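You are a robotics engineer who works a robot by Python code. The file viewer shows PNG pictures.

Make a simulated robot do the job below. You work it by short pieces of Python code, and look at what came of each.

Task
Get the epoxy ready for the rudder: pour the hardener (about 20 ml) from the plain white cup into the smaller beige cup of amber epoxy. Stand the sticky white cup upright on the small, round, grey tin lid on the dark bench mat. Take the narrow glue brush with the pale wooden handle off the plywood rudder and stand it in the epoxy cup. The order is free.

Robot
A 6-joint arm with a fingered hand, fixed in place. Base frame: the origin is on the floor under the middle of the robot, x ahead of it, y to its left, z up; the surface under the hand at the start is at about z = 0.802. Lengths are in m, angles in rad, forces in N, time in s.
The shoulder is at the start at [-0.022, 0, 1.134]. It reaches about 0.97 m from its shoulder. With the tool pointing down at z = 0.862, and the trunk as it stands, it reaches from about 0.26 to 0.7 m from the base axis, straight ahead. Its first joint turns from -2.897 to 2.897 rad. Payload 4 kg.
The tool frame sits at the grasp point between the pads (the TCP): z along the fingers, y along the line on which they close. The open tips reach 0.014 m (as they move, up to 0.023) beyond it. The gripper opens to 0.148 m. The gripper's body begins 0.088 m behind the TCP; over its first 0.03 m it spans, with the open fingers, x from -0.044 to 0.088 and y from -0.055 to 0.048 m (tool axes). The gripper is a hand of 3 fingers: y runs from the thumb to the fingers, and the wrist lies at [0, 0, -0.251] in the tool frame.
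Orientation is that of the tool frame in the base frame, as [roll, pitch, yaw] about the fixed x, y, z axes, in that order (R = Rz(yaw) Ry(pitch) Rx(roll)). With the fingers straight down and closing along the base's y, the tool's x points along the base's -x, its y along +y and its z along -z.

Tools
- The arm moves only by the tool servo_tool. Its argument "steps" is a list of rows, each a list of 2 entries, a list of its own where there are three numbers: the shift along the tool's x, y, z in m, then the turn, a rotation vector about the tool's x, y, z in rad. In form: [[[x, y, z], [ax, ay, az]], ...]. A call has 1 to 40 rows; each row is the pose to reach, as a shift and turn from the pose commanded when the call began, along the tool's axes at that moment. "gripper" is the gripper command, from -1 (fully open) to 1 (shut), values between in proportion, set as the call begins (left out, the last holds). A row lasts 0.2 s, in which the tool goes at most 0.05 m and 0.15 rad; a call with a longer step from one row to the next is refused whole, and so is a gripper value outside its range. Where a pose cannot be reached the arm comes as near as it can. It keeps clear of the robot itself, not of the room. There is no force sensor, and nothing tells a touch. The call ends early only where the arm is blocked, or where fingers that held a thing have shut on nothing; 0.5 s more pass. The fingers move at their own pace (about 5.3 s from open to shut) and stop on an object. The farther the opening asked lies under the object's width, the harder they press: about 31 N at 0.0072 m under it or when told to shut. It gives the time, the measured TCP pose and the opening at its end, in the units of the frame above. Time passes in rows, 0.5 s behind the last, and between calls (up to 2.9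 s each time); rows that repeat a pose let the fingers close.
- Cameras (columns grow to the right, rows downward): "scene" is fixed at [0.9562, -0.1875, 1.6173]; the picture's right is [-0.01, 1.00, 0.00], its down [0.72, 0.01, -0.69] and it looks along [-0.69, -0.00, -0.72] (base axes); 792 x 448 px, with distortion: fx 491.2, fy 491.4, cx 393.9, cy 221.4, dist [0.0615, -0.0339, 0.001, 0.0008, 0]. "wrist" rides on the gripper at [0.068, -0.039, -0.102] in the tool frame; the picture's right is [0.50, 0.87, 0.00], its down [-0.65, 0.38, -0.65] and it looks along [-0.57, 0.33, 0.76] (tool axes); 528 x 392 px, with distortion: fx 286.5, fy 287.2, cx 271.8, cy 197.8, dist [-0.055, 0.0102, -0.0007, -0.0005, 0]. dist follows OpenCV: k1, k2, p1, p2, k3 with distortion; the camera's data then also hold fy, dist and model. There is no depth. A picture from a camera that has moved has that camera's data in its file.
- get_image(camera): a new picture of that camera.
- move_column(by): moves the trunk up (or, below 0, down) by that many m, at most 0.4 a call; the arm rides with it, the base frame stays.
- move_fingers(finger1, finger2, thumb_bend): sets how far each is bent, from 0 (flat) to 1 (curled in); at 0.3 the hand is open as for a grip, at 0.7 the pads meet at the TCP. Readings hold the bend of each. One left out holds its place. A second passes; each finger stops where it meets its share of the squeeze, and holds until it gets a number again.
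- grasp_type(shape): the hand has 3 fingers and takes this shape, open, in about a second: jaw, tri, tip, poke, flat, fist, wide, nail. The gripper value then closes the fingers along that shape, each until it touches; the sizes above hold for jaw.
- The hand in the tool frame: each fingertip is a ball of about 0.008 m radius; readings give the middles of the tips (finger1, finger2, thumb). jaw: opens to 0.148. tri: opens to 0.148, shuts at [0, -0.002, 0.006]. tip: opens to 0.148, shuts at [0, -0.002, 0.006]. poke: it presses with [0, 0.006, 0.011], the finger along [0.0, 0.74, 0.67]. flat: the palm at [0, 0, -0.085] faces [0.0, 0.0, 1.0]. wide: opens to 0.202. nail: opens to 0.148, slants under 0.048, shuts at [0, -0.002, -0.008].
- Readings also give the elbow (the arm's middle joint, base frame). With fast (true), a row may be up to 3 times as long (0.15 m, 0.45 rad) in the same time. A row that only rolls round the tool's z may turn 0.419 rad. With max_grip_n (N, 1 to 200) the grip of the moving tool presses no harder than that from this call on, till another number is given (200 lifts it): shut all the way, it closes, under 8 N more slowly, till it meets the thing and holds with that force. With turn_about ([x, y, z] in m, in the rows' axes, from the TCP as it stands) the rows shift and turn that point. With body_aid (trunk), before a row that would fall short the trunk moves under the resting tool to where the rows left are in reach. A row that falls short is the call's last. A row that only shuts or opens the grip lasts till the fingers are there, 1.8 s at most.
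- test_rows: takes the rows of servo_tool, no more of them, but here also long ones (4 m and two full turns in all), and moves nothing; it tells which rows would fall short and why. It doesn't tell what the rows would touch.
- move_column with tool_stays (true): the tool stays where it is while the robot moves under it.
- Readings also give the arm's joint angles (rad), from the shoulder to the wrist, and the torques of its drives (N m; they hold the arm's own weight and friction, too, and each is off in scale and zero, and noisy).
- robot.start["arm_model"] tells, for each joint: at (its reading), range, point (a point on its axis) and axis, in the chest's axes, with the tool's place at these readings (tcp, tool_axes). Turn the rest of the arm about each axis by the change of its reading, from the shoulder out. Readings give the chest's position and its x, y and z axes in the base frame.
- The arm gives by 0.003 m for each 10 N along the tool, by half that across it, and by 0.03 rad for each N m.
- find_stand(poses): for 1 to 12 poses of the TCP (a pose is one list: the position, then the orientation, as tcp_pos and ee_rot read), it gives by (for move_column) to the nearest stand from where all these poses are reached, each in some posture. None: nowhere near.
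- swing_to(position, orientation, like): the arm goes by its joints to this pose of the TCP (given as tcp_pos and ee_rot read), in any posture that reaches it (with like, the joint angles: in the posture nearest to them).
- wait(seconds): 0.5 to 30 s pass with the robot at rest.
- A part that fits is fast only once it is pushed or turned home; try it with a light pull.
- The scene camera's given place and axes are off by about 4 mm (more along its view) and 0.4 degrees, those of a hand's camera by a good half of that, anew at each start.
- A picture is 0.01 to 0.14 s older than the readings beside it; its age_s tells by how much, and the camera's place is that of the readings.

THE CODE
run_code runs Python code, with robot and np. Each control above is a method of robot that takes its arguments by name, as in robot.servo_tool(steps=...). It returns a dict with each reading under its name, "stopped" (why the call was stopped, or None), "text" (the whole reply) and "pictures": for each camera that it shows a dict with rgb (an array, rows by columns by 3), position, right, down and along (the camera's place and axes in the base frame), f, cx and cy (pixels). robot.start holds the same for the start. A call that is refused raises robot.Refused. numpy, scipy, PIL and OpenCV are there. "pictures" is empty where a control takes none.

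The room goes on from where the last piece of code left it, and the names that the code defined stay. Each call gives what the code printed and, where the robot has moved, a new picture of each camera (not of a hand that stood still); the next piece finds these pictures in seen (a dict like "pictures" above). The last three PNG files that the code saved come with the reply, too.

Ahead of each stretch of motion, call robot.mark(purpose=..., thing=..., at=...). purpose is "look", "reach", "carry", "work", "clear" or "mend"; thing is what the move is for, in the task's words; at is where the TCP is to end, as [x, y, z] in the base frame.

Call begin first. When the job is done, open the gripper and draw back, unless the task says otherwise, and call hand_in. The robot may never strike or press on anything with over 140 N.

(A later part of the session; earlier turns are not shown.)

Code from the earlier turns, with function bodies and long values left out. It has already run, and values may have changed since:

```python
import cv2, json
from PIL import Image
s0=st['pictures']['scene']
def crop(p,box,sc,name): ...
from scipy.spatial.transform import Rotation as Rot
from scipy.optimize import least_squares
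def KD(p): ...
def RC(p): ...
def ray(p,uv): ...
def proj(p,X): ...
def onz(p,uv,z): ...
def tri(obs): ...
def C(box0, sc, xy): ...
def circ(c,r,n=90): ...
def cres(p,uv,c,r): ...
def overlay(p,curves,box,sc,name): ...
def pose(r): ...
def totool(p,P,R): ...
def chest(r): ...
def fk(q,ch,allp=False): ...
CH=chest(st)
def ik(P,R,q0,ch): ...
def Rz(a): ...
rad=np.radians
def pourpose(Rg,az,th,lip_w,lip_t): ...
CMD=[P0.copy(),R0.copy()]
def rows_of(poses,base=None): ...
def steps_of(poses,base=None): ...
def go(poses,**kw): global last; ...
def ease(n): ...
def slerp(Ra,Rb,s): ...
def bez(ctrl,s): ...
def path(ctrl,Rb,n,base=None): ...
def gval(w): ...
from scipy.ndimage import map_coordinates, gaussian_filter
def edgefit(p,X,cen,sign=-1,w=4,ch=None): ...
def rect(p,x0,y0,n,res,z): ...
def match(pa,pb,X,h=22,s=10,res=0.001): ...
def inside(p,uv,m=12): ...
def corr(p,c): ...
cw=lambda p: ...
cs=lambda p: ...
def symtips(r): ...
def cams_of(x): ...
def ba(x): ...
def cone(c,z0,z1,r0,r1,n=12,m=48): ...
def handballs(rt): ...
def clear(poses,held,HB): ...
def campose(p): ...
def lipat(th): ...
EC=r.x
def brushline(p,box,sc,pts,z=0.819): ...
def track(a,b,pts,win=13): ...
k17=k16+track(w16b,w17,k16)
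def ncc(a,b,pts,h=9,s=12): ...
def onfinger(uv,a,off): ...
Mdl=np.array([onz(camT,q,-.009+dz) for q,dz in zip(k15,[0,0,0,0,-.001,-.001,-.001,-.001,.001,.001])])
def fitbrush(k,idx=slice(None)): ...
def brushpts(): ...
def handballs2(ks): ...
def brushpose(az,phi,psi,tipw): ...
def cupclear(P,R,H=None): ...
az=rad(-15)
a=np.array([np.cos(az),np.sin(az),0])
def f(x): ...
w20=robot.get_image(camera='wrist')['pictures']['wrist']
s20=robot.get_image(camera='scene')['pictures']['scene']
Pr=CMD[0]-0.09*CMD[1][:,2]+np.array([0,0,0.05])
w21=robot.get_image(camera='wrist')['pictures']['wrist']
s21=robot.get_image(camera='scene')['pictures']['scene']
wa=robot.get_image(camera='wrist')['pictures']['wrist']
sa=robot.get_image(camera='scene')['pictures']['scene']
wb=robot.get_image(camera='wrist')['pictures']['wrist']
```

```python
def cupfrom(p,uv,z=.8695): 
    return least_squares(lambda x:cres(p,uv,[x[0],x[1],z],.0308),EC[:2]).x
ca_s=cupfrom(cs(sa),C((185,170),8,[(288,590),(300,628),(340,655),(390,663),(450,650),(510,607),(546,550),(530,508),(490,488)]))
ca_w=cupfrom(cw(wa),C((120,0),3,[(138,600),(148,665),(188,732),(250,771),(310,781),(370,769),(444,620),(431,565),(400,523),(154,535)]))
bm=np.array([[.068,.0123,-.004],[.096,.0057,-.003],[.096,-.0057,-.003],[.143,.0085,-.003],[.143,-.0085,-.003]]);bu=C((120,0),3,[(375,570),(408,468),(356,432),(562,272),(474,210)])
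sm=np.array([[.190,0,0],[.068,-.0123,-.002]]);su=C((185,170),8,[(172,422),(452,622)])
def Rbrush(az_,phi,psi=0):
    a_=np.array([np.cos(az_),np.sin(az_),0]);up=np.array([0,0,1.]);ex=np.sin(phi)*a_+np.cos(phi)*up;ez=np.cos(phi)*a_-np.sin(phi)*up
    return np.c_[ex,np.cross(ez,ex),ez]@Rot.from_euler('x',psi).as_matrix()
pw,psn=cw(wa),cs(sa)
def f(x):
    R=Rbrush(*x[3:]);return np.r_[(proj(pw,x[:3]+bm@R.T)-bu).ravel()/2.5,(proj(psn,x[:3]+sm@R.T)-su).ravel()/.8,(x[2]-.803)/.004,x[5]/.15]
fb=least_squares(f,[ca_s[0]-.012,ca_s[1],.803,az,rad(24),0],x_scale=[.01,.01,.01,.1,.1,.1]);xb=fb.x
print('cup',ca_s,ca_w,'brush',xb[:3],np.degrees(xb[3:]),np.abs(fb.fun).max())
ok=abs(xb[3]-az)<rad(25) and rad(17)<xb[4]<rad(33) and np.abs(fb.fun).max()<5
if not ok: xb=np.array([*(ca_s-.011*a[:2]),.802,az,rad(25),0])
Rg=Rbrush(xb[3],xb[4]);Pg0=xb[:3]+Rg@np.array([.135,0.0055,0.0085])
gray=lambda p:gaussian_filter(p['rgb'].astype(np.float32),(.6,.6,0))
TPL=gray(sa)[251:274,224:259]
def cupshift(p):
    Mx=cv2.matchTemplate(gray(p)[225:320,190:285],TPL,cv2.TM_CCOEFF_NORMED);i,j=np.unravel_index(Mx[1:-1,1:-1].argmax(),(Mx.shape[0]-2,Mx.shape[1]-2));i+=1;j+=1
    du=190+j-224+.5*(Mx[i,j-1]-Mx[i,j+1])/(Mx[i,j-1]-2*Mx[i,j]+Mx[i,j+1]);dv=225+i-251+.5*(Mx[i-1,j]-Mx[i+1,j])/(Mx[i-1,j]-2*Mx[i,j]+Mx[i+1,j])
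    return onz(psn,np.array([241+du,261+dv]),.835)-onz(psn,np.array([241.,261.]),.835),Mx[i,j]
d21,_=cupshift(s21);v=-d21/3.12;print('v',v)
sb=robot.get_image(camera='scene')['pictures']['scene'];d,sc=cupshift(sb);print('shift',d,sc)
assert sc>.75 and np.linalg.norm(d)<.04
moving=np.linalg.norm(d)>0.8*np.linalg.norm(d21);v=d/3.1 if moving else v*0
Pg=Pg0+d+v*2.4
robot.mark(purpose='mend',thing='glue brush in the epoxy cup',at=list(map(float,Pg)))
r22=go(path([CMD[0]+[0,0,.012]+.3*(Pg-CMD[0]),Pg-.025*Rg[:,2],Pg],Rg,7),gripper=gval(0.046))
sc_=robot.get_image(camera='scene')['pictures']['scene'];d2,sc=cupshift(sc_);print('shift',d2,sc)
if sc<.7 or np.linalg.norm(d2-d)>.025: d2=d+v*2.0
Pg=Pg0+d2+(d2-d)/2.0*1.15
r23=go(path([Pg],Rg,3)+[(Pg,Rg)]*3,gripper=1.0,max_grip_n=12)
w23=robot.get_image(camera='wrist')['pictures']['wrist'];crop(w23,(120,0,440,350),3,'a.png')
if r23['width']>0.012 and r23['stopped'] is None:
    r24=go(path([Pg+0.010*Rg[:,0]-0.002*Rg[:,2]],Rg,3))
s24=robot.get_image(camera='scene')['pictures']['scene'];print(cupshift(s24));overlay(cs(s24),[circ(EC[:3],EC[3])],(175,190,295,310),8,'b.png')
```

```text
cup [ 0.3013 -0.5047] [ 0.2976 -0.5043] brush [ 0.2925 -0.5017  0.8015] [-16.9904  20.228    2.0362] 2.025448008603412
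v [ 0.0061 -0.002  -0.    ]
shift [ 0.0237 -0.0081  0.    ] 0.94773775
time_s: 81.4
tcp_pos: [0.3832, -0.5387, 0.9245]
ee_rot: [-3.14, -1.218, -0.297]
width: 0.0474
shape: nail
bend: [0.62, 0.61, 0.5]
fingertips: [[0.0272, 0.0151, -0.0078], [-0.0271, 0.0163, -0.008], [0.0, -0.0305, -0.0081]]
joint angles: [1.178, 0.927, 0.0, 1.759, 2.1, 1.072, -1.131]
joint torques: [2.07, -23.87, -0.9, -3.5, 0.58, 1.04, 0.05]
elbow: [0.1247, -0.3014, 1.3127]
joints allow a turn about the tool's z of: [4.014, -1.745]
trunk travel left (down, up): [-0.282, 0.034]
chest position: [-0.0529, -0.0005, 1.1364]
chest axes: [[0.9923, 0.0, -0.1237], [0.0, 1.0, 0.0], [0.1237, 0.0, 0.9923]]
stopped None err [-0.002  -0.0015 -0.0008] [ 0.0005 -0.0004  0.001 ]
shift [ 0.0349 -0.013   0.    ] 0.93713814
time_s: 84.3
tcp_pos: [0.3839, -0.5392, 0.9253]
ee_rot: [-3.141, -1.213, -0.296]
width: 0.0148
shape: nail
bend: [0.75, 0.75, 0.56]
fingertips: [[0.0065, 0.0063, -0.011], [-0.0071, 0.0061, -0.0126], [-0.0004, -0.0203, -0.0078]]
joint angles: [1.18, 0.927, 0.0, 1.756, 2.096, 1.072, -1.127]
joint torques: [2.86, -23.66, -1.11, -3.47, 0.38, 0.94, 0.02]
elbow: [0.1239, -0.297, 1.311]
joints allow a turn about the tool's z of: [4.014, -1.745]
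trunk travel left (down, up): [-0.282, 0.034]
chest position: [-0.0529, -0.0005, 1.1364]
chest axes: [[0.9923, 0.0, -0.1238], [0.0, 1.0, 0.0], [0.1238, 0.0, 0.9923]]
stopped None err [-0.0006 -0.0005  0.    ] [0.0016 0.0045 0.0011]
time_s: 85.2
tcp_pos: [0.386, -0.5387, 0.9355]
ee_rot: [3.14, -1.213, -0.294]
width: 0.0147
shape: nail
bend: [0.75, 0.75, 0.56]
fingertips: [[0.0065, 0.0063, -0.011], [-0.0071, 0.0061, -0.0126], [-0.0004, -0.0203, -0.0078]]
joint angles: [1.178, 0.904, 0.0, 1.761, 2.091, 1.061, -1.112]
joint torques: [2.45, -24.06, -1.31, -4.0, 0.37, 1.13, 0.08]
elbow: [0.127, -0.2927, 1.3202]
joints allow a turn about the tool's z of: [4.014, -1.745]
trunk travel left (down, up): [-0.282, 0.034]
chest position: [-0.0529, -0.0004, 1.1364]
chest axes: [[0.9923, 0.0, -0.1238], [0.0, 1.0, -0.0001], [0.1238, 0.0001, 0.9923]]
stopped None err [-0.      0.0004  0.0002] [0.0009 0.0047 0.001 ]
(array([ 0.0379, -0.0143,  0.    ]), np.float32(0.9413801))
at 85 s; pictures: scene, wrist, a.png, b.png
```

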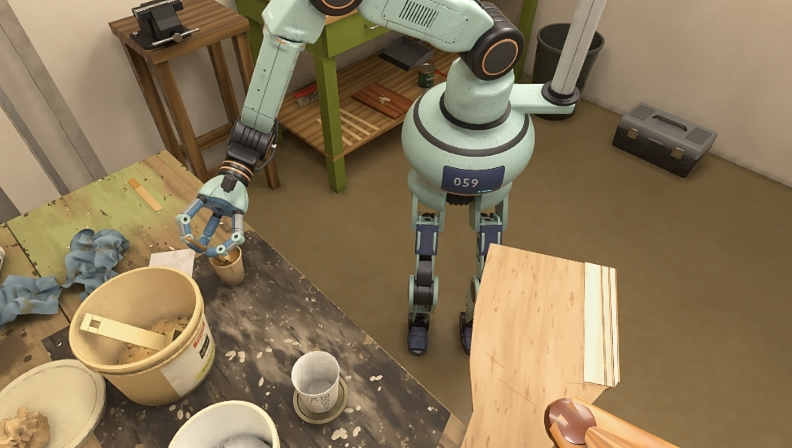

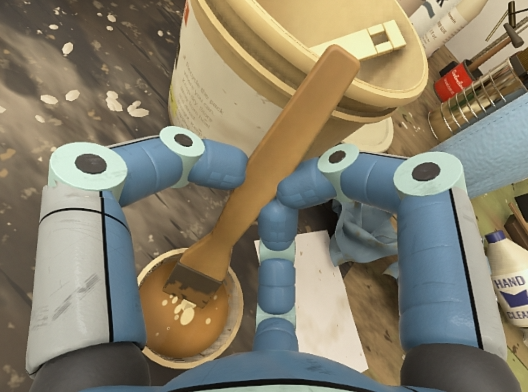

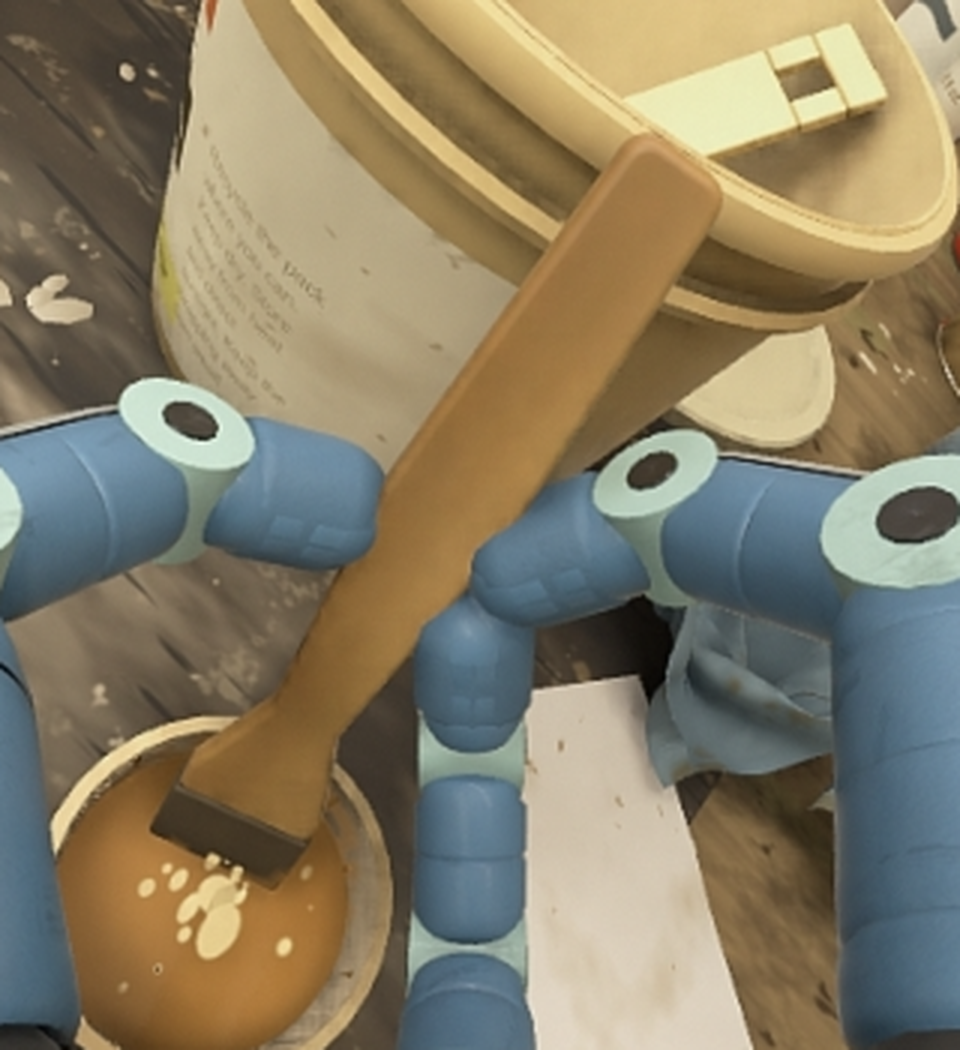

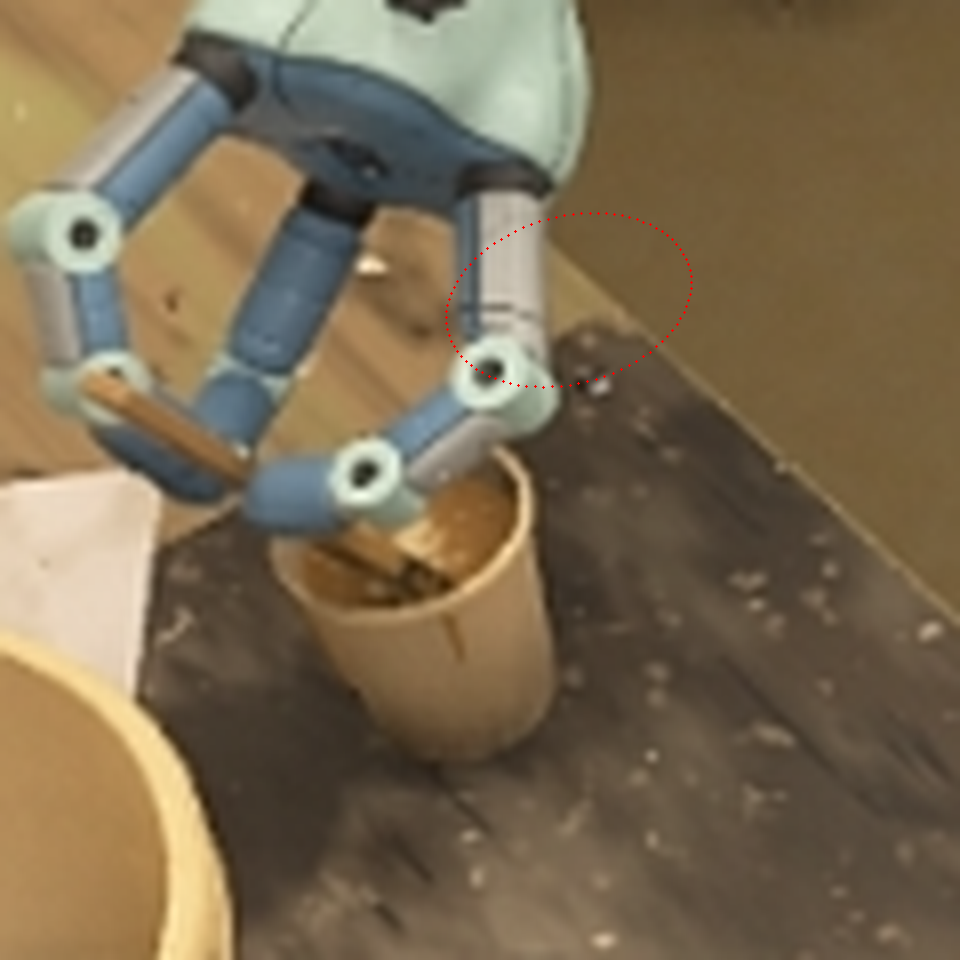

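```python
s25=robot.get_image(camera='scene')['pictures']['scene'];w25=robot.get_image(camera='wrist')['pictures']['wrist'];w24=seen['wrist']
print(cupshift(s25),cupshift(s24))
def tile(items,sc,name,cols=2):
    ims=[np.array(Image.fromarray(p['rgb']).crop(b).resize((int((b[2]-b[0])*sc),int((b[3]-b[1])*sc)),Image.LANCZOS)) for p,b in items]
    Image.fromarray(np.vstack([np.hstack(ims[i:i+cols]) for i in range(0,len(ims),cols)])).save(name)
tile([(w20,(140,200,270,340)),(w21,(145,170,275,310)),(wa,(150,135,280,275)),(wb,(150,135,280,275))],5,'a.png')
tile([(w23,(125,225,255,365)),(w25,(125,225,255,365))],6,'b.png')
crop(w25,(120,30,440,380),3.2,'c.png')
```

```text
(array([ 0.0379, -0.0143, -0.    ]), np.float32(0.94187975)) (array([ 0.0379, -0.0143,  0.    ]), np.float32(0.9413801))
at 86 s; pictures: a.png, b.png, c.png
```

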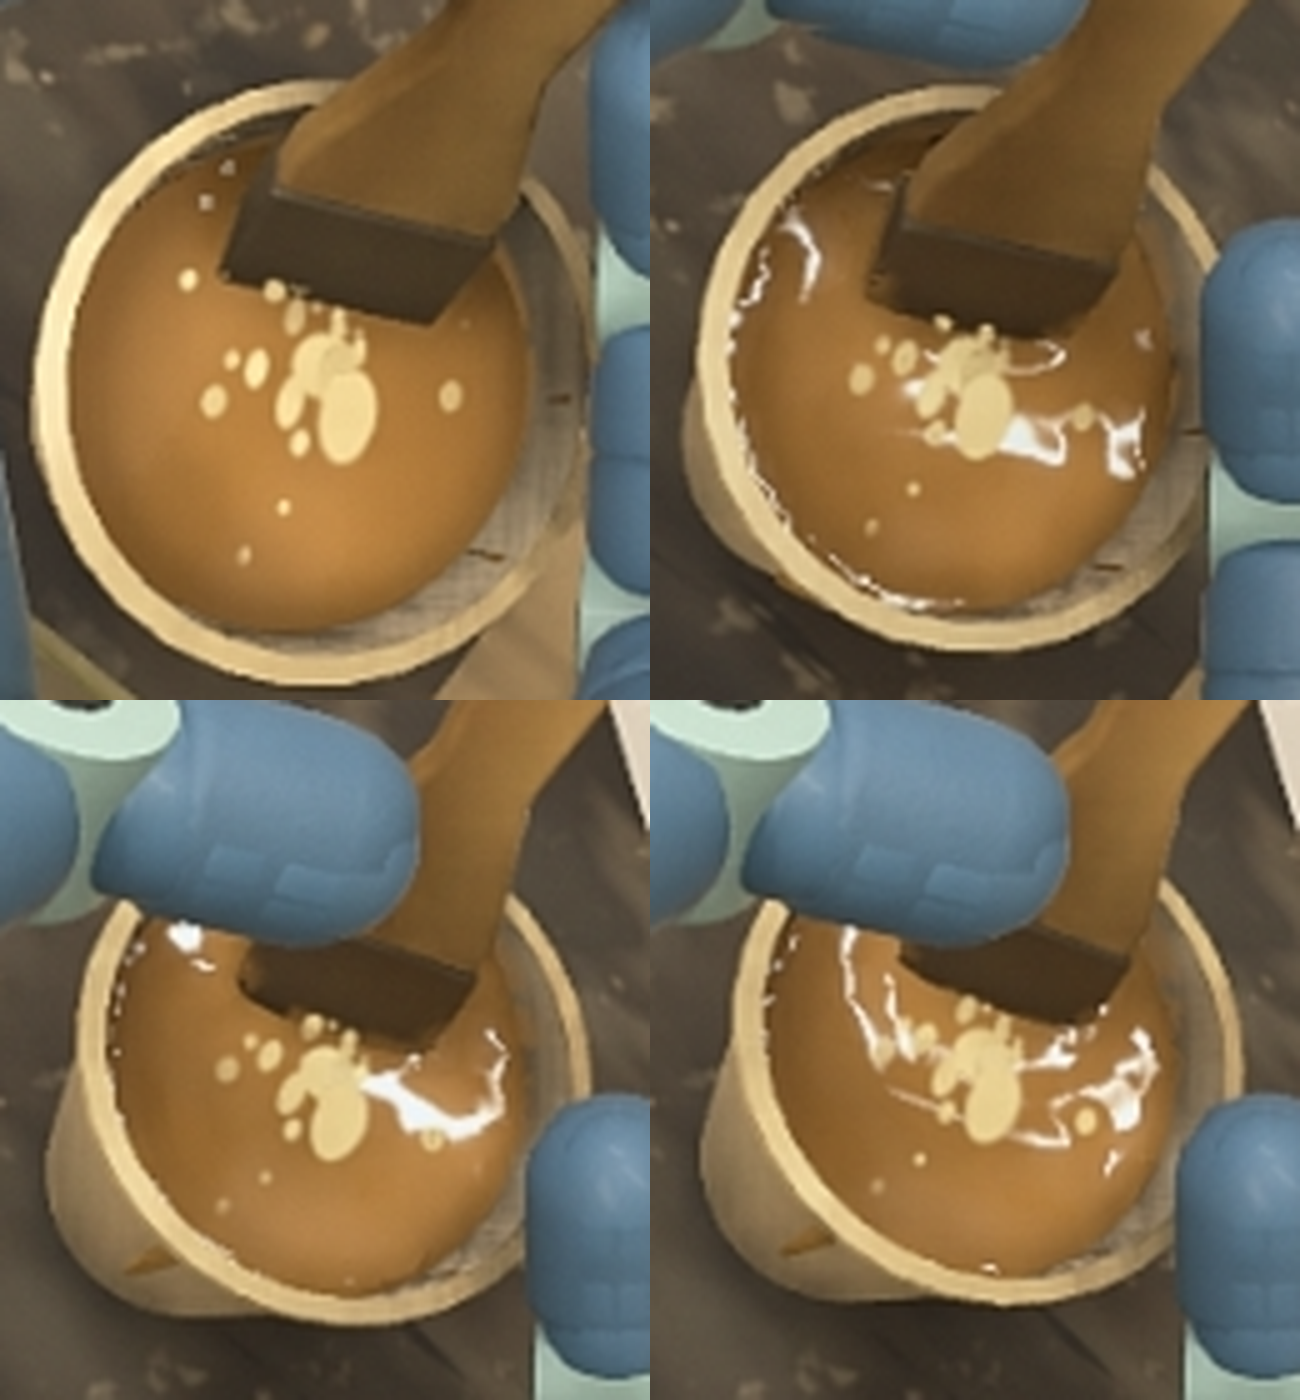

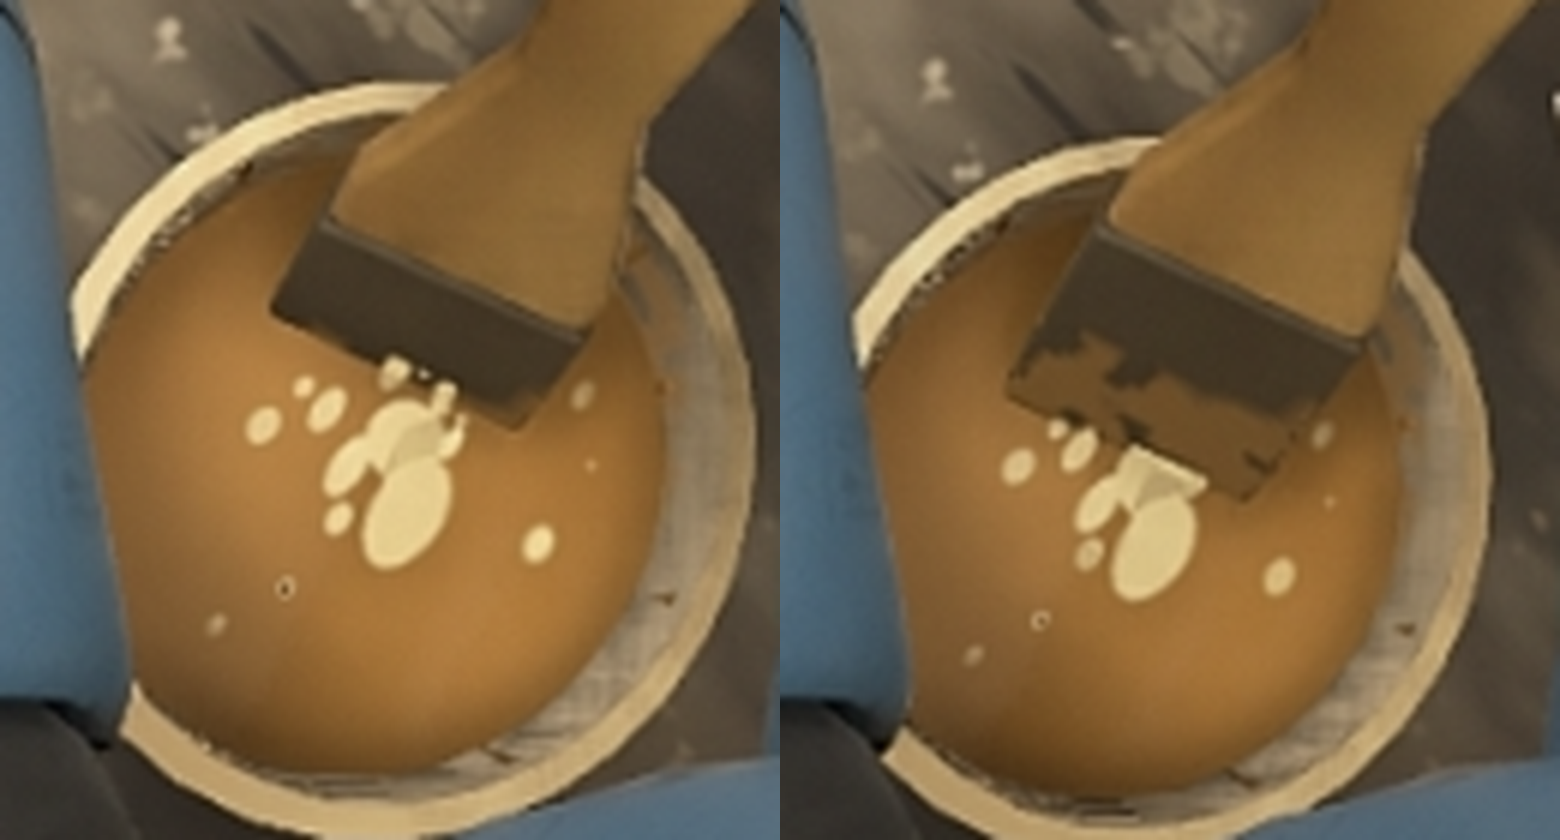

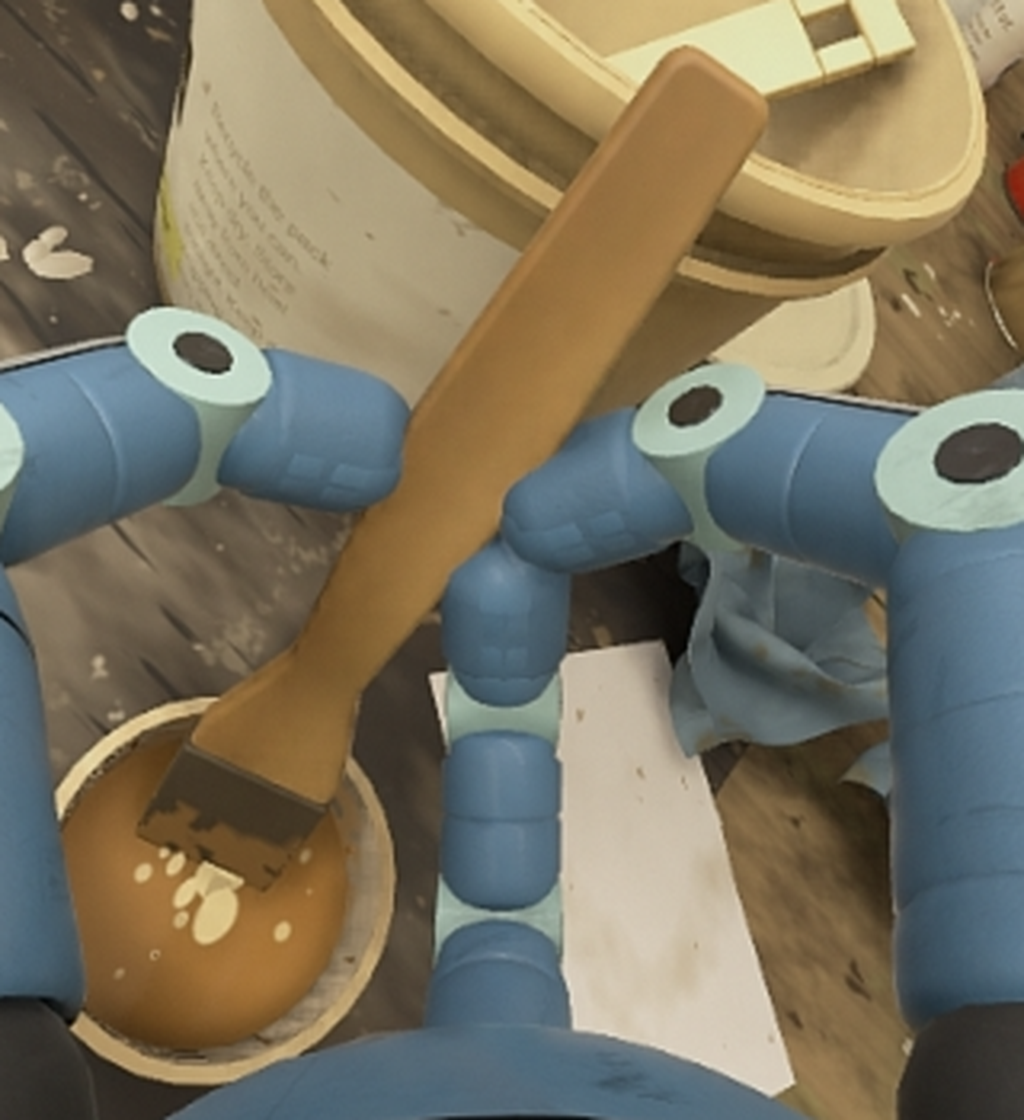

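```python
items=[];cups=[]
for p in (s20,s21,sa,sb,sc_,s25):
    d_,sc=cupshift(p);c=np.r_[ca_s+d_[:2],.8695];cups.append(c);uv=proj(cs(p),c);print(c,sc,uv)
    x,y=np.int32(np.round(uv));items.append((p,(x-45,y-35,x+25,y+35)))
tile(items,7,'a.png',3);print([b for _,b in items])
```

```text
[ 0.2653 -0.4953  0.8695] 0.93001 [245.0161 227.4276]
[ 0.2822 -0.4984  0.8695] 0.94442135 [241.7223 233.4994]
[ 0.3017 -0.5046  0.8695] 1.0 [236.4837 240.6586]
[ 0.3249 -0.5127  0.8695] 0.94773775 [229.6676 249.478 ]
[ 0.3361 -0.5176  0.8695] 0.93713814 [225.7928 253.8389]
[ 0.3392 -0.519   0.8695] 0.94187975 [224.7131 255.0389]
[(np.int32(200), np.int32(192), np.int32(270), np.int32(262)), (np.int32(197), np.int32(198), np.int32(267), np.int32(268)), (np.int32(191), np.int32(206), np.int32(261), np.int32(276)), (np.int32(185), np.int32(214), np.int32(255), np.int32(284)), (np.int32(181), np.int32(219), np.int32(251), np.int32(289)), (np.int32(180), np.int32(220), np.int32(250), np.int32(290))]
at 86 s; pictures: a.png
```

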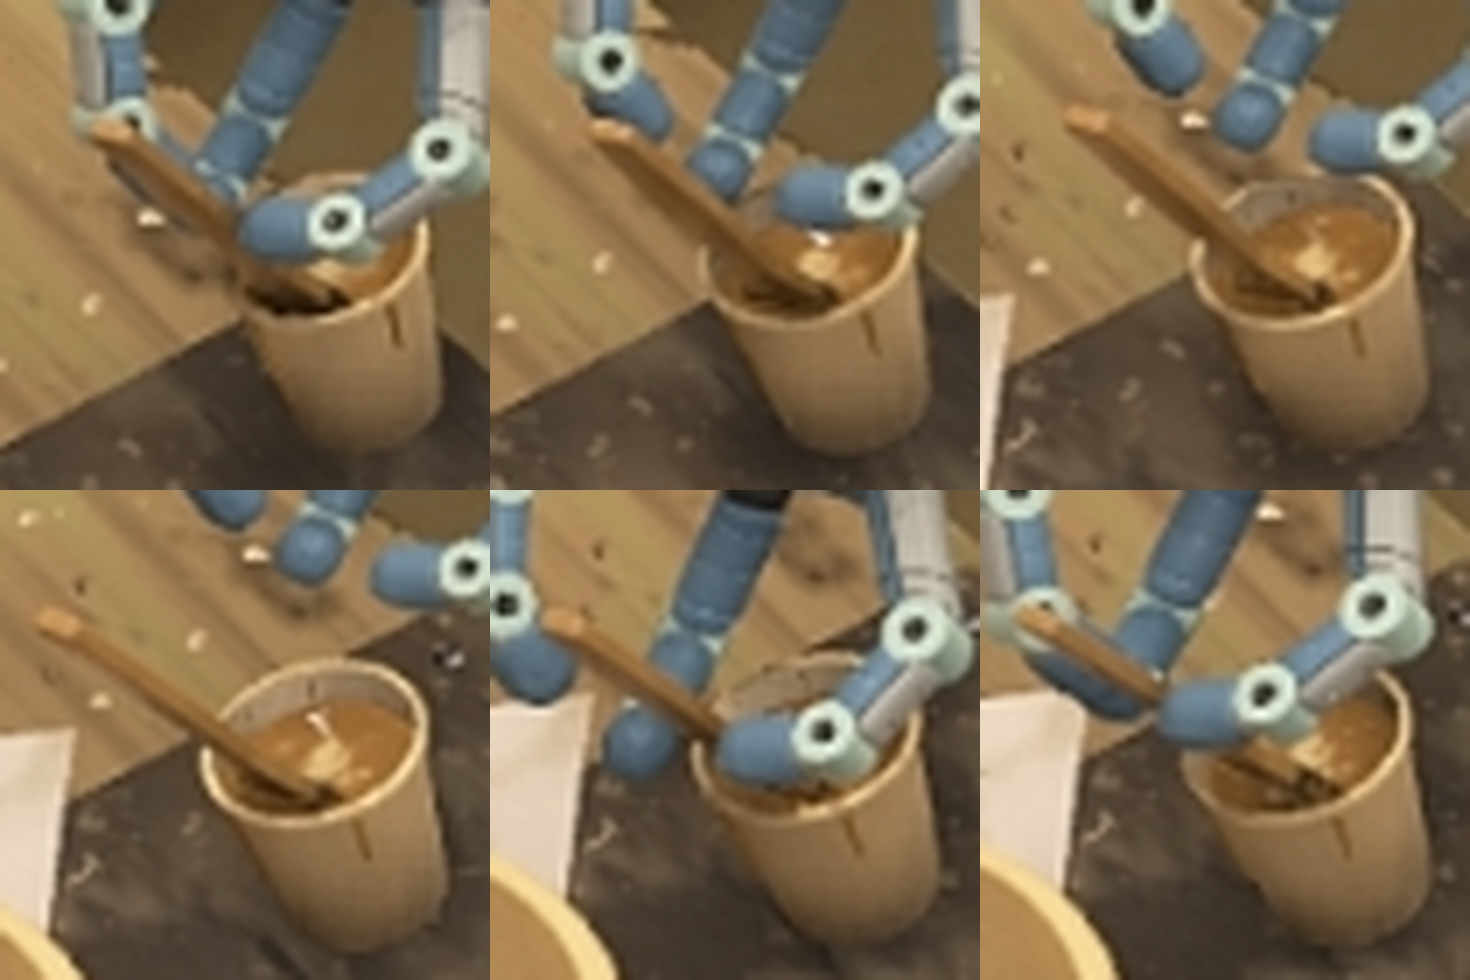

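```python
# brush model in its own frame (origin: bristle tip, mid-plane)
ex=Mdl[:2].mean(0)-Mdl[8:].mean(0);ex[2]=0;ex/=np.linalg.norm(ex);Rm=np.c_[ex,np.cross([0,0,1],ex),[0,0,1]]
BM=(Mdl-(Mdl[8:].mean(0)+[0,0,.002]))@Rm;print(BM)
def fitworld(pw,kw,idx,ps_,end_s,x0):
    def f(x):
        R=Rbrush(x0[3],x[4],x[5]);R=Rot.from_rotvec(np.array([np.cos(x0[3]),np.sin(x0[3]),0])*x[3]).as_matrix()@R
        o=[(proj(pw,x[:3]+BM[idx]@R.T)-kw).ravel()/1.0]
        if ps_ is not None: o.append((proj(ps_,x[:3]+R@[BM[0,0],0,0])-end_s)/2.)
        f.R=R;return np.concatenate(o)
    r=least_squares(f,[*x0[:3],0,x0[4],0],x_scale=[.01]*3+[.1]*3);f(r.x);print('tip',r.x[:3],'side,lean,twist',np.degrees(r.x[3:]),np.abs(r.fun).max());return r.x[:3],f.R
def cupfit(p,uv): 
    r=least_squares(lambda x:cres(p,uv,x,.0308),[.3,-.5,.87]);print('cup',r.x,np.abs(r.fun).max());return r.x
k25=np.vstack([C((120,30),3.2,[(672,48),(770,103)]),C((125,225),6,[(1303-780,55),(1430-780,122),(1102-780,222),(1370-780,340)])])
t25,Rb25=fitworld(cw(w25),k25,slice(0,6),cs(s25),C((180,220),7,(60,130)),[.335,-.517,.812,rad(-17),rad(20)])
c25=cupfit(cw(w25),C((125,225),6,np.array([(852,312),(900,245),(980,178),(1080,140),(1160,136),(1420,252),(1470,340),(1492,460),(1475,590),(1420,705),(1330,795),(1230,836),(1000,826),(930,795),(885,757)])-[780,0]))
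print('tip-cup',t25-c25)
k20=np.vstack([k17[:2],C((140,200),5,[(430,65),(542,88),(270,185),(498,238)])])
t20,Rb20=fitworld(cw(w20),k20,slice(0,6),cs(s20),C((200,192),7,(110,130)),[.255,-.493,.807,rad(-17),rad(23)])
c20=cupfit(cw(w20),C((140,200),5,[(32,400),(52,280),(110,175),(210,102),(320,79),(545,205),(585,300),(540,570),(460,650),(340,687),(220,665),(110,590),(50,490)]));print('tip-cup',t20-c20)
k21=np.vstack([C((145,170),5,[(1070-650,80),(1168-650,105),(902-650,225),(1120-650,266)])])
c21=cupfit(cw(w21),C((145,170),5,np.array([(698,340),(720,235),(790,140),(880,95),(970,86),(1160,172),(1215,250),(1190,555),(1100,628),(980,652),(860,615),(760,525),(712,430)])-[650,0]))
t21,Rb21=fitworld(cw(w21),k21,slice(2,6),cs(s21),C((197,198),7,(612-490,128)),[.275,-.497,.805,rad(-17),rad(20)]);print('tip-cup',t21-c21)
for p,c,bx,uv in ((s20,cups[0],(200,192),(393,314)),(s25,cups[5],(180,220),(1337-980,822-490))):
    X=onz(cs(p),C(bx,7,uv),.866);print('drip az',np.degrees(np.arctan2(*(X-c)[1::-1])),np.linalg.norm((X-c)[:2]))
print(CMD[0],campose(w25))
```

```text
[[ 0.1897 -0.0058 -0.003 ]
 [ 0.1903  0.0058 -0.003 ]
 [ 0.0958 -0.005  -0.003 ]
 [ 0.0945  0.0063 -0.003 ]
 [ 0.0699 -0.0123 -0.004 ]
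 [ 0.0697  0.0125 -0.004 ]
 [ 0.042  -0.0126 -0.004 ]
 [ 0.0416  0.0132 -0.004 ]
 [ 0.0009 -0.0121 -0.002 ]
 [-0.0009  0.0121 -0.002 ]]
tip [ 0.3274 -0.5134  0.8158] side,lean,twist [ 0.5883 24.8919 -6.6563] 1.0142344131216987
cup [ 0.3372 -0.5184  0.8699] 1.127611953756692
tip-cup [-0.0098  0.005  -0.0541]
tip [ 0.254  -0.4926  0.8062] side,lean,twist [-0.961  22.317   3.8577] 2.179354767218797
cup [ 0.2609 -0.4943  0.8683] 1.5925241406950557
tip-cup [-0.0069  0.0017 -0.0621]
cup [ 0.2778 -0.4982  0.87  ] 1.3541440491472252
tip [ 0.2661 -0.494   0.8071] side,lean,twist [-1.3294 22.8971  8.3234] 1.0419453888657983
tip-cup [-0.0117  0.0042 -0.063 ]
drip az 49.590089315822915 0.03352528948204602
drip az 32.01316993827514 0.03176148420346234
[ 0.386  -0.5391  0.9353] [ 0.385  -0.5389  0.9344]
at 86 s; pictures: none, as the robot has not moved
```

```python
TIP=CMD[1].T@(t25-CMD[0]);RBR=CMD[1].T@Rb25@Rot.from_euler('x',rad(5)).as_matrix();print(TIP,Rot.from_matrix(RBR).as_rotvec())
E0=EC.copy();EC=np.array([c25[0],c25[1],c25[2],.0308,.021]);ZR=c25[2]
az0=rad(-17);az1=rad(20);a1=np.array([np.cos(az1),np.sin(az1),0])
tipf=c25+0.0015*a1+[0,0,-0.0625];ps=[];n=14
Rfix=Rot.from_matrix(CMD[1]@brushpose(az0,rad(24.9),0,t25)[1].T).as_rotvec()
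sm=lambda u:0.5-0.5*np.cos(np.pi*np.clip(u,0,1))
for t in np.arange(1,n+1)/n:
    u=sm(t/.6);tw=t25*(1-u)+(tipf-0.003*a1*(1-sm((t-.6)/.4)))*u;tw[2]=t25[2]+(tipf[2]-t25[2])*sm((t-.5)/.5)
    P,R=brushpose(az0+(az1-az0)*sm(t/.85),rad(24.9+(10-24.9)*u),0,tw);R=Rot.from_rotvec(Rfix*(1-u)).as_matrix()@R;ps.append((tw-R@TIP,R))
print(steps_of(ps));print(np.array([cupclear(P,R) for P,R in ps]).T);print(ps[-1][0])
q=np.array(r24['joint angles'])
for P,R in ps:q,e=ik(P,R,q,CH)
print(q,e,fk(q,CH,True)[2][5]);tr=robot.test_rows(steps=rows_of(ps))['text'];print(tr)
assert tr.startswith('every') and min(min(cupclear(P,R)) for P,R in ps)>.004
robot.mark(purpose='mend',thing='glue brush in the epoxy cup',at=list(map(float,ps[-1][0])))
r26=go(ps,max_grip_n=7)
w26=robot.get_image(camera='wrist')['pictures']['wrist'];s26=robot.get_image(camera='scene')['pictures']['scene'];print(cupshift(s26))
crop(w26,(120,30,440,380),3.2,'a.png');crop(w26,(125,215,265,355),6,'c.png');crop(s26,(170,190,290,310),8,'b.png')
```

```text
[-0.1342 -0.0074 -0.0183] [-0.0251 -0.0815  0.0084]
(np.float64(0.005417428234188292), 0.09849877922402656)
[[0.0031 0.0037 0.0047 0.0058 0.0071 0.0083 0.0091 0.0091 0.0091 0.0092 0.0087 0.0079 0.0073 0.007 ]
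 [0.0194 0.0195 0.0195 0.0194 0.0194 0.0193 0.0193 0.019  0.0179 0.0163 0.0145 0.0129 0.0118 0.0114]]
[ 0.3697 -0.513   0.9394]
[ 1.2807  1.2571  0.      1.1393  1.5252  1.6432 -0.8766] 8.47088581050138e-11 [ 0.1373 -0.6043  0.9627]
every row is in reach
fingertips at the last pose, as now bent (base frame): [[0.362, -0.523, 0.947], [0.36, -0.523, 0.933], [0.354, -0.498, 0.94]]
Traceback (most recent call last):
  File "code58", line 15, in <module>
    assert tr.startswith('every') and min(min(cupclear(P,R)) for P,R in ps)>.004
           ^^^^^^^^^^^^^^^^^^^^^^^^^^^^^^^^^^^^^^^^^^^^^^^^^^^^^^^^^^^^^^^^^^^^^
AssertionError
at 86 s; pictures: scene, wrist
```

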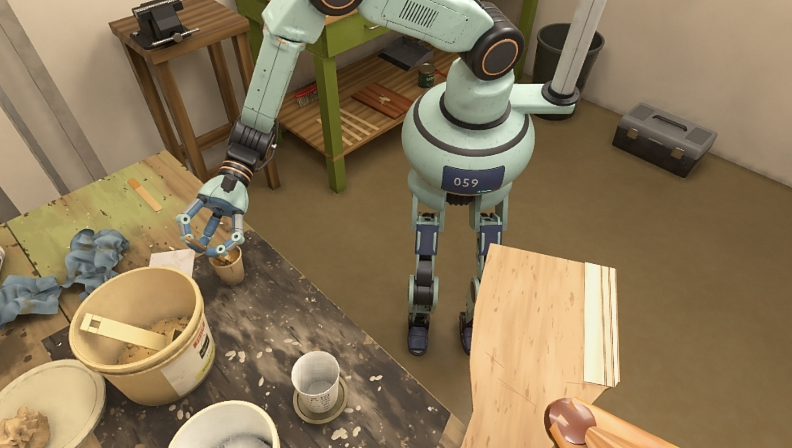

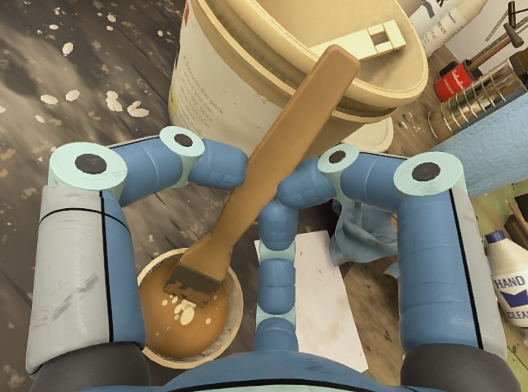

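```python
robot.mark(purpose='mend',thing='glue brush in the epoxy cup',at=list(map(float,ps[-1][0])))
r26=go(ps,max_grip_n=7)
w26=robot.get_image(camera='wrist')['pictures']['wrist'];s26=robot.get_image(camera='scene')['pictures']['scene'];print(cupshift(s26))
crop(w26,(120,30,440,380),3.2,'a.png');crop(w26,(115,215,255,365),6,'c.png');crop(s26,(170,190,290,310),8,'b.png')
```

```text
time_s: 88.6
tcp_pos: [0.3705, -0.514, 0.9399]
ee_rot: [3.102, -1.476, 0.408]
width: 0.0149
shape: nail
bend: [0.74, 0.75, 0.56]
fingertips: [[0.007, 0.0069, -0.0108], [-0.0064, 0.0074, -0.0111], [-0.0004, -0.0218, -0.0077]]
joint angles: [1.283, 1.258, 0.0, 1.14, 1.527, 1.641, -0.876]
joint torques: [3.18, -27.1, -0.86, -4.45, 0.82, 0.98, 0.09]
elbow: [0.0899, -0.3543, 1.1997]
joints allow a turn about the tool's z of: [3.84, -2.094]
trunk travel left (down, up): [-0.282, 0.034]
chest position: [-0.0529, -0.0005, 1.1364]
chest axes: [[0.9923, 0.0, -0.1237], [0.0, 1.0, 0.0], [0.1237, 0.0, 0.9923]]
stopped None err [ 0.0008 -0.001   0.0005] [ 0.0005  0.002  -0.0065]
(array([ 0.0367, -0.015 ,  0.    ]), np.float32(0.92669964))
at 89 s; pictures: scene, wrist, a.png, c.png, b.png
```

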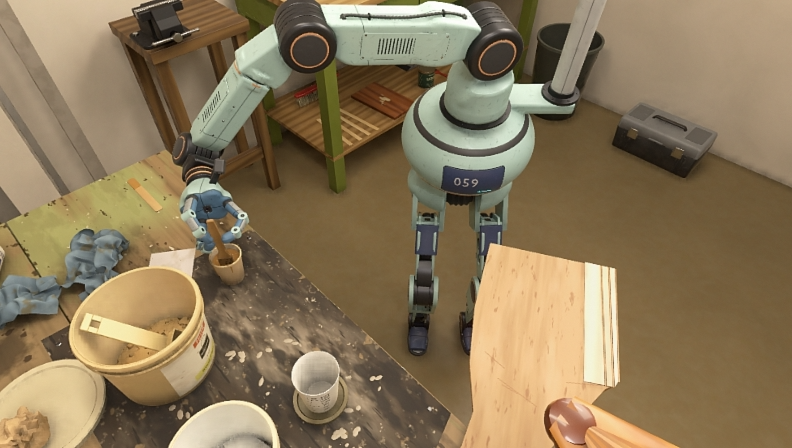

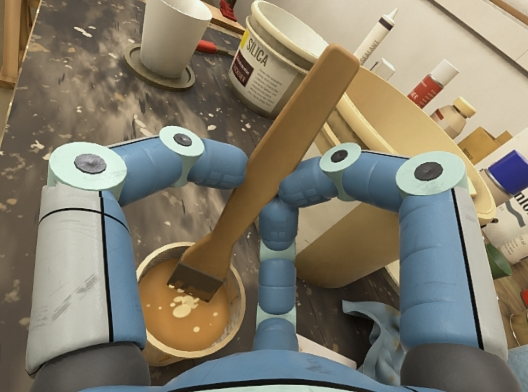

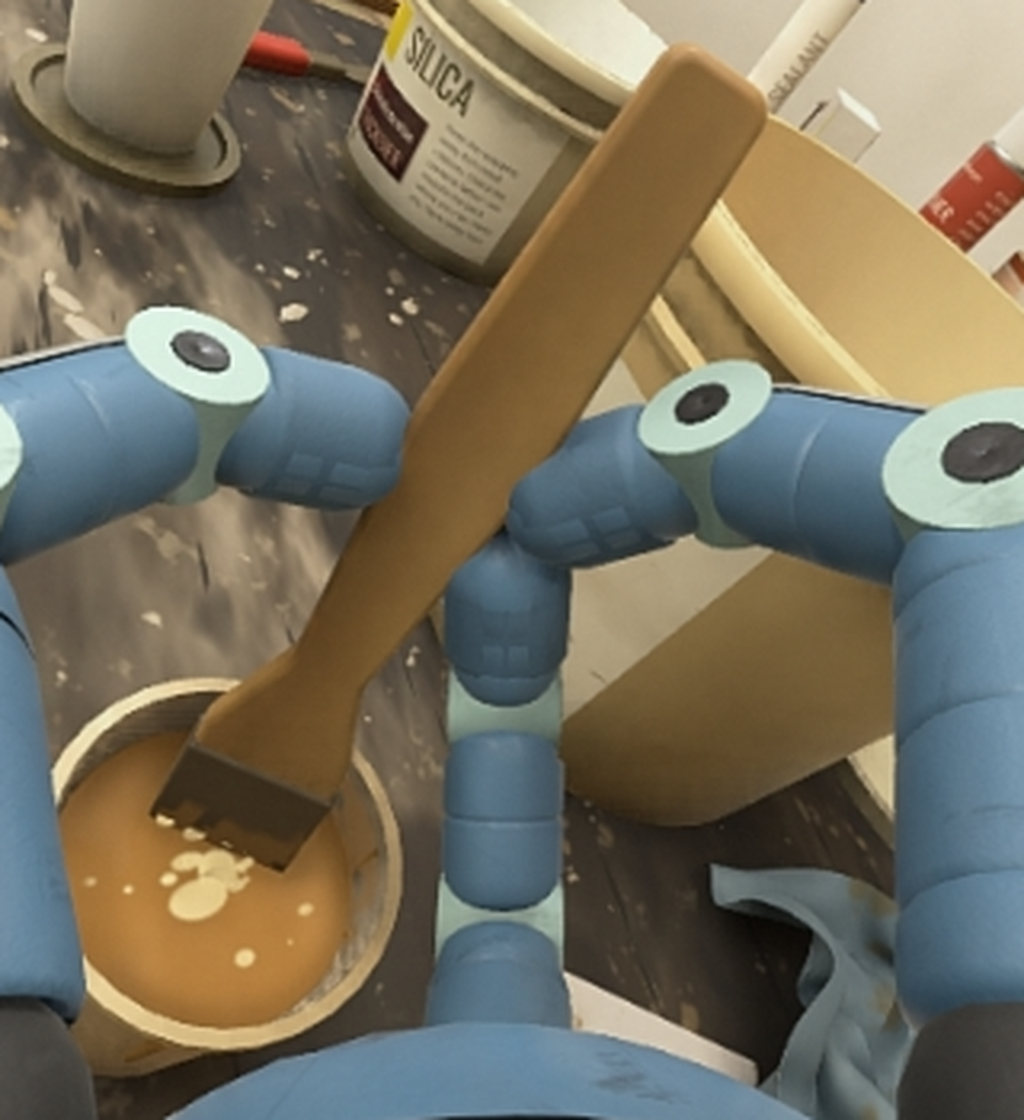

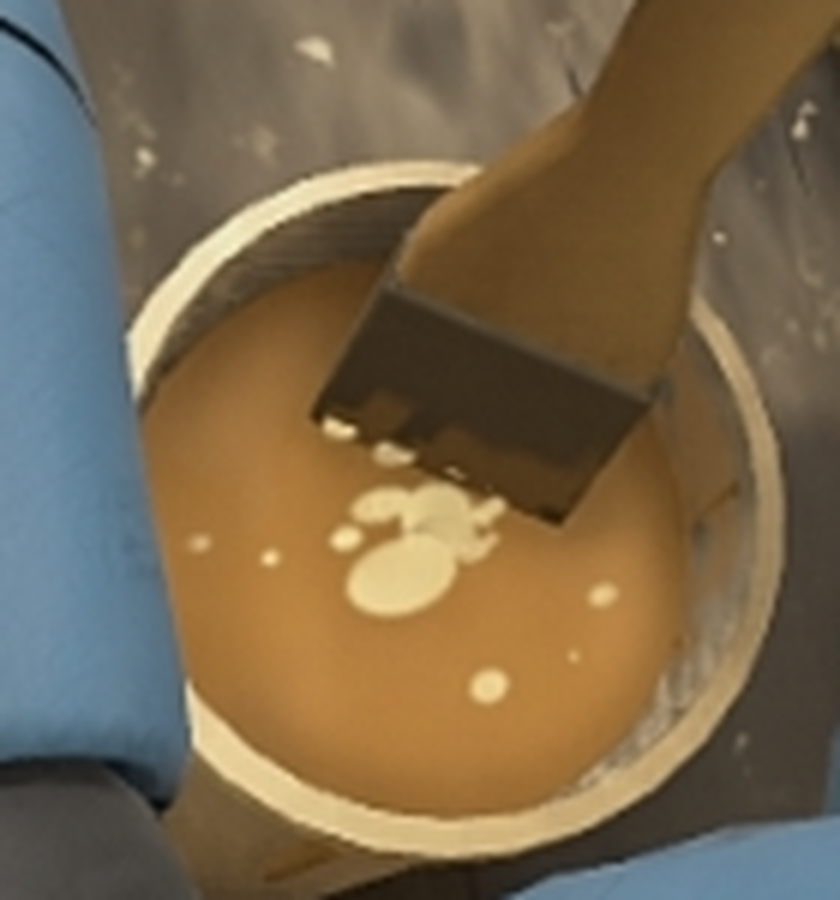

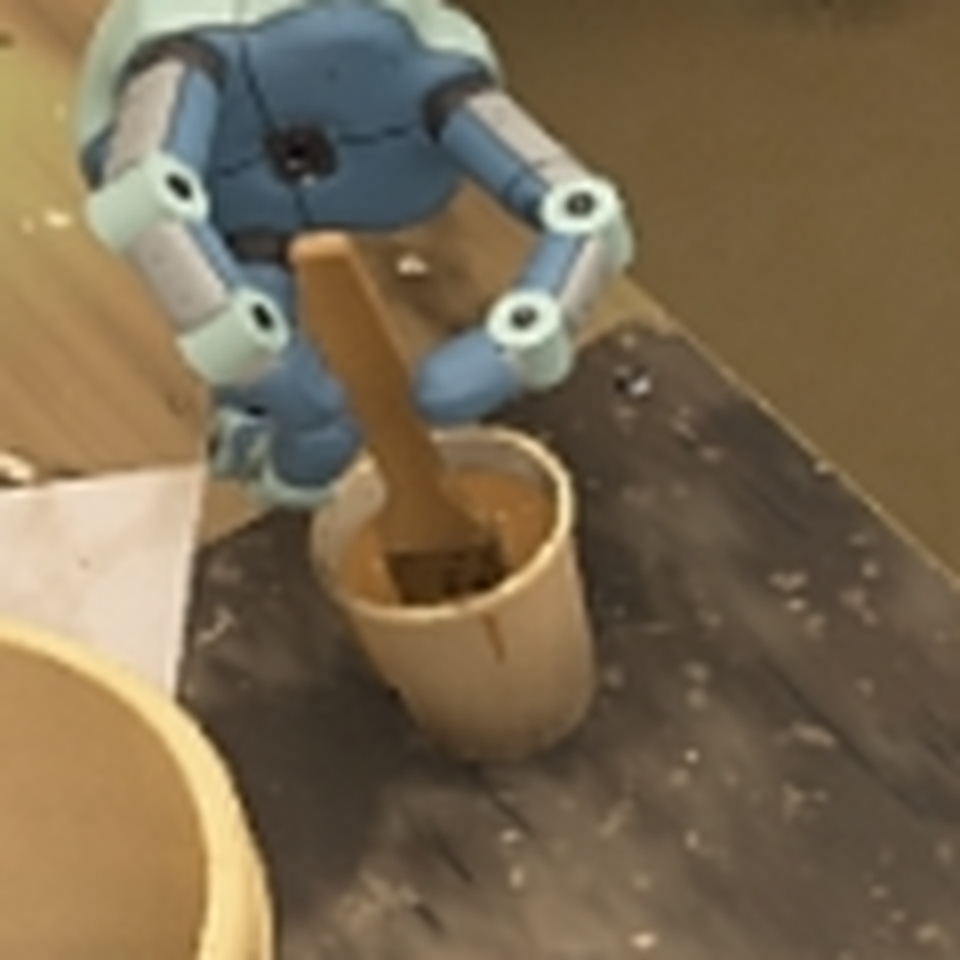

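```python
def subpix(Mx):
    i,j=np.unravel_index(Mx[1:-1,1:-1].argmax(),(Mx.shape[0]-2,Mx.shape[1]-2));i+=1;j+=1
    return j+.5*(Mx[i,j-1]-Mx[i,j+1])/(Mx[i,j-1]-2*Mx[i,j]+Mx[i,j+1]),i+.5*(Mx[i-1,j]-Mx[i+1,j])/(Mx[i-1,j]-2*Mx[i,j]+Mx[i+1,j]),Mx[i,j]
TPL2=gray(s25)[267:288,211:249]
def cupshift2(p):
    j,i,sc=subpix(cv2.matchTemplate(gray(p)[225:325,190:285],TPL2,cv2.TM_CCOEFF_NORMED))
    return np.round(onz(psn,np.array([230+190+j-211,276+225+i-267]),.82)-onz(psn,np.array([230.,276.]),.82),4)[:2],round(float(sc),2)
print(cupshift2(s26))
k26=np.vstack([C((120,30),3.2,[(672,46),(770,101)]),C((115,215),6,[(580,112),(712,180),(388,280),(655,398)])])
t26,Rb26=fitworld(cw(w26),k26,slice(0,6),cs(s26),C((170,190),8,(322,248)),[.34,-.517,.807,az1,rad(10)])
c26=cupfit(cw(w26),C((115,215),6,[(127,338),(175,270),(250,205),(340,168),(420,159),(475,165),(697,293),(755,385),(784,500),(770,620),(715,730),(620,815),(490,859),(370,850),(270,810),(195,745)]))
d=t26-c26;b1=np.cross(a1,[0,0,1]);print('tip h,l,z',d@a1,d@b1,d[2]);d=d+Rb26[:,0]*(-d[2]/Rb26[2,0]);print('at rim',d@a1,d@b1)
tile([(s0,(235,222,265,252)),(s26,(235,222,265,252)),(wa,(186,312,216,342)),(w21,(186,312,216,342))],14,'a.png')
```

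```text
(array([-0.0002, -0.    ]), 0.99)
tip [ 0.342  -0.5192  0.809 ] side,lean,twist [-0.2645  9.4243 -5.4188] 1.4514468159717353
cup [ 0.3402 -0.5196  0.8704] 0.6128884867241448
tip h,l,z 0.0018905898198732893 0.00032039750394958556 -0.06130594307750514
at rim 0.012066561395937652 3.740129692488872e-05
at 89 s; pictures: a.png
```

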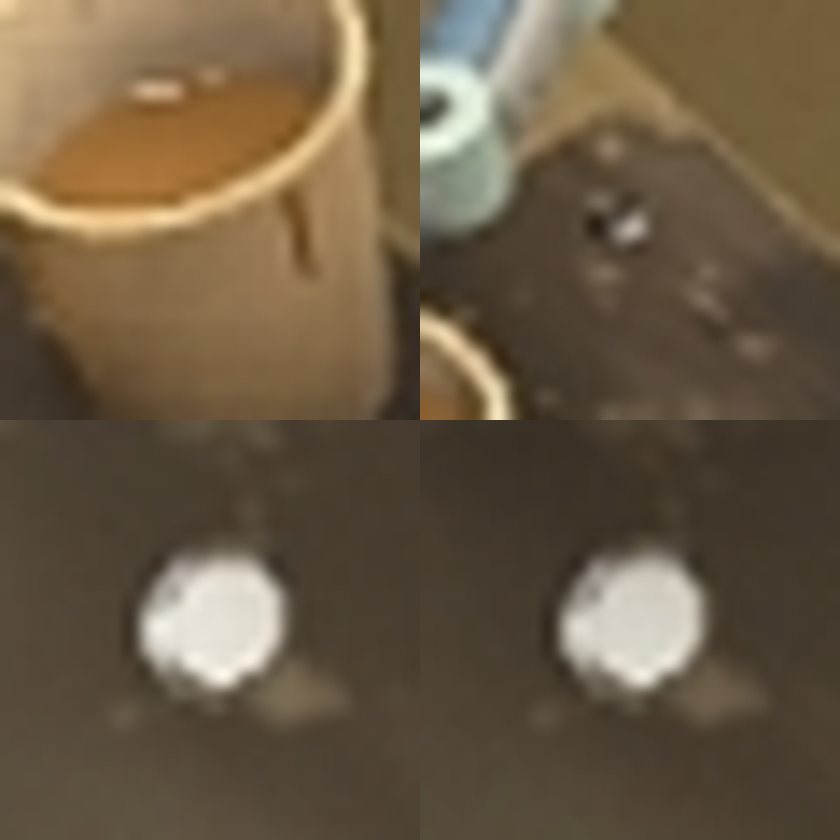

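```python
Pq=CMD[0]+[0,0,-0.002]+0.0005*a1;Rq=CMD[1].copy()
robot.mark(purpose='mend',thing='glue brush in the epoxy cup',at=list(map(float,Pq)))
r=robot.servo_tool(steps=rows_of([(Pq,Rq)]));CMD[0]=Pq.copy()
wq=robot.get_image(camera='wrist')['pictures']['wrist']
r27=go([(Pq,Rq)],gripper=gval(0.036))
ws=[wq]
for i in range(3):
    ws.append(robot.get_image(camera='wrist')['pictures']['wrist']);s27=robot.get_image(camera='scene')['pictures']['scene'];print(cupshift2(s27))
tile([(w,(110,10,420,380)) for w in ws],2,'a.png')
```

```text
time_s: 90.3
tcp_pos: [0.3689, -0.5141, 0.9375]
ee_rot: [3.101, -1.478, 0.408]
width: 0.0435
shape: nail
bend: [0.65, 0.66, 0.51]
fingertips: [[0.0224, 0.0131, -0.0092], [-0.0213, 0.0133, -0.0094], [0.0, -0.0283, -0.0077]]
joint angles: [1.283, 1.26, 0.0, 1.143, 1.529, 1.641, -0.881]
joint torques: [3.37, -26.96, -0.66, -4.45, 0.76, 0.95, 0.04]
elbow: [0.0913, -0.3519, 1.1948]
joints allow a turn about the tool's z of: [3.84, -2.094]
trunk travel left (down, up): [-0.282, 0.034]
chest position: [-0.0529, -0.0005, 1.1364]
chest axes: [[0.9923, 0.0, -0.1237], [0.0, 1.0, 0.0], [0.1237, 0.0, 0.9923]]
stopped None err [-0.0013 -0.0013  0.0001] [ 0.0012  0.0001 -0.0075]
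(array([0.0013, 0.0005]), 0.98)
(array([0.0009, 0.0003]), 0.98)
(array([-0.0005, -0.0003]), 0.99)
at 91 s; pictures: scene, wrist, a.png
```

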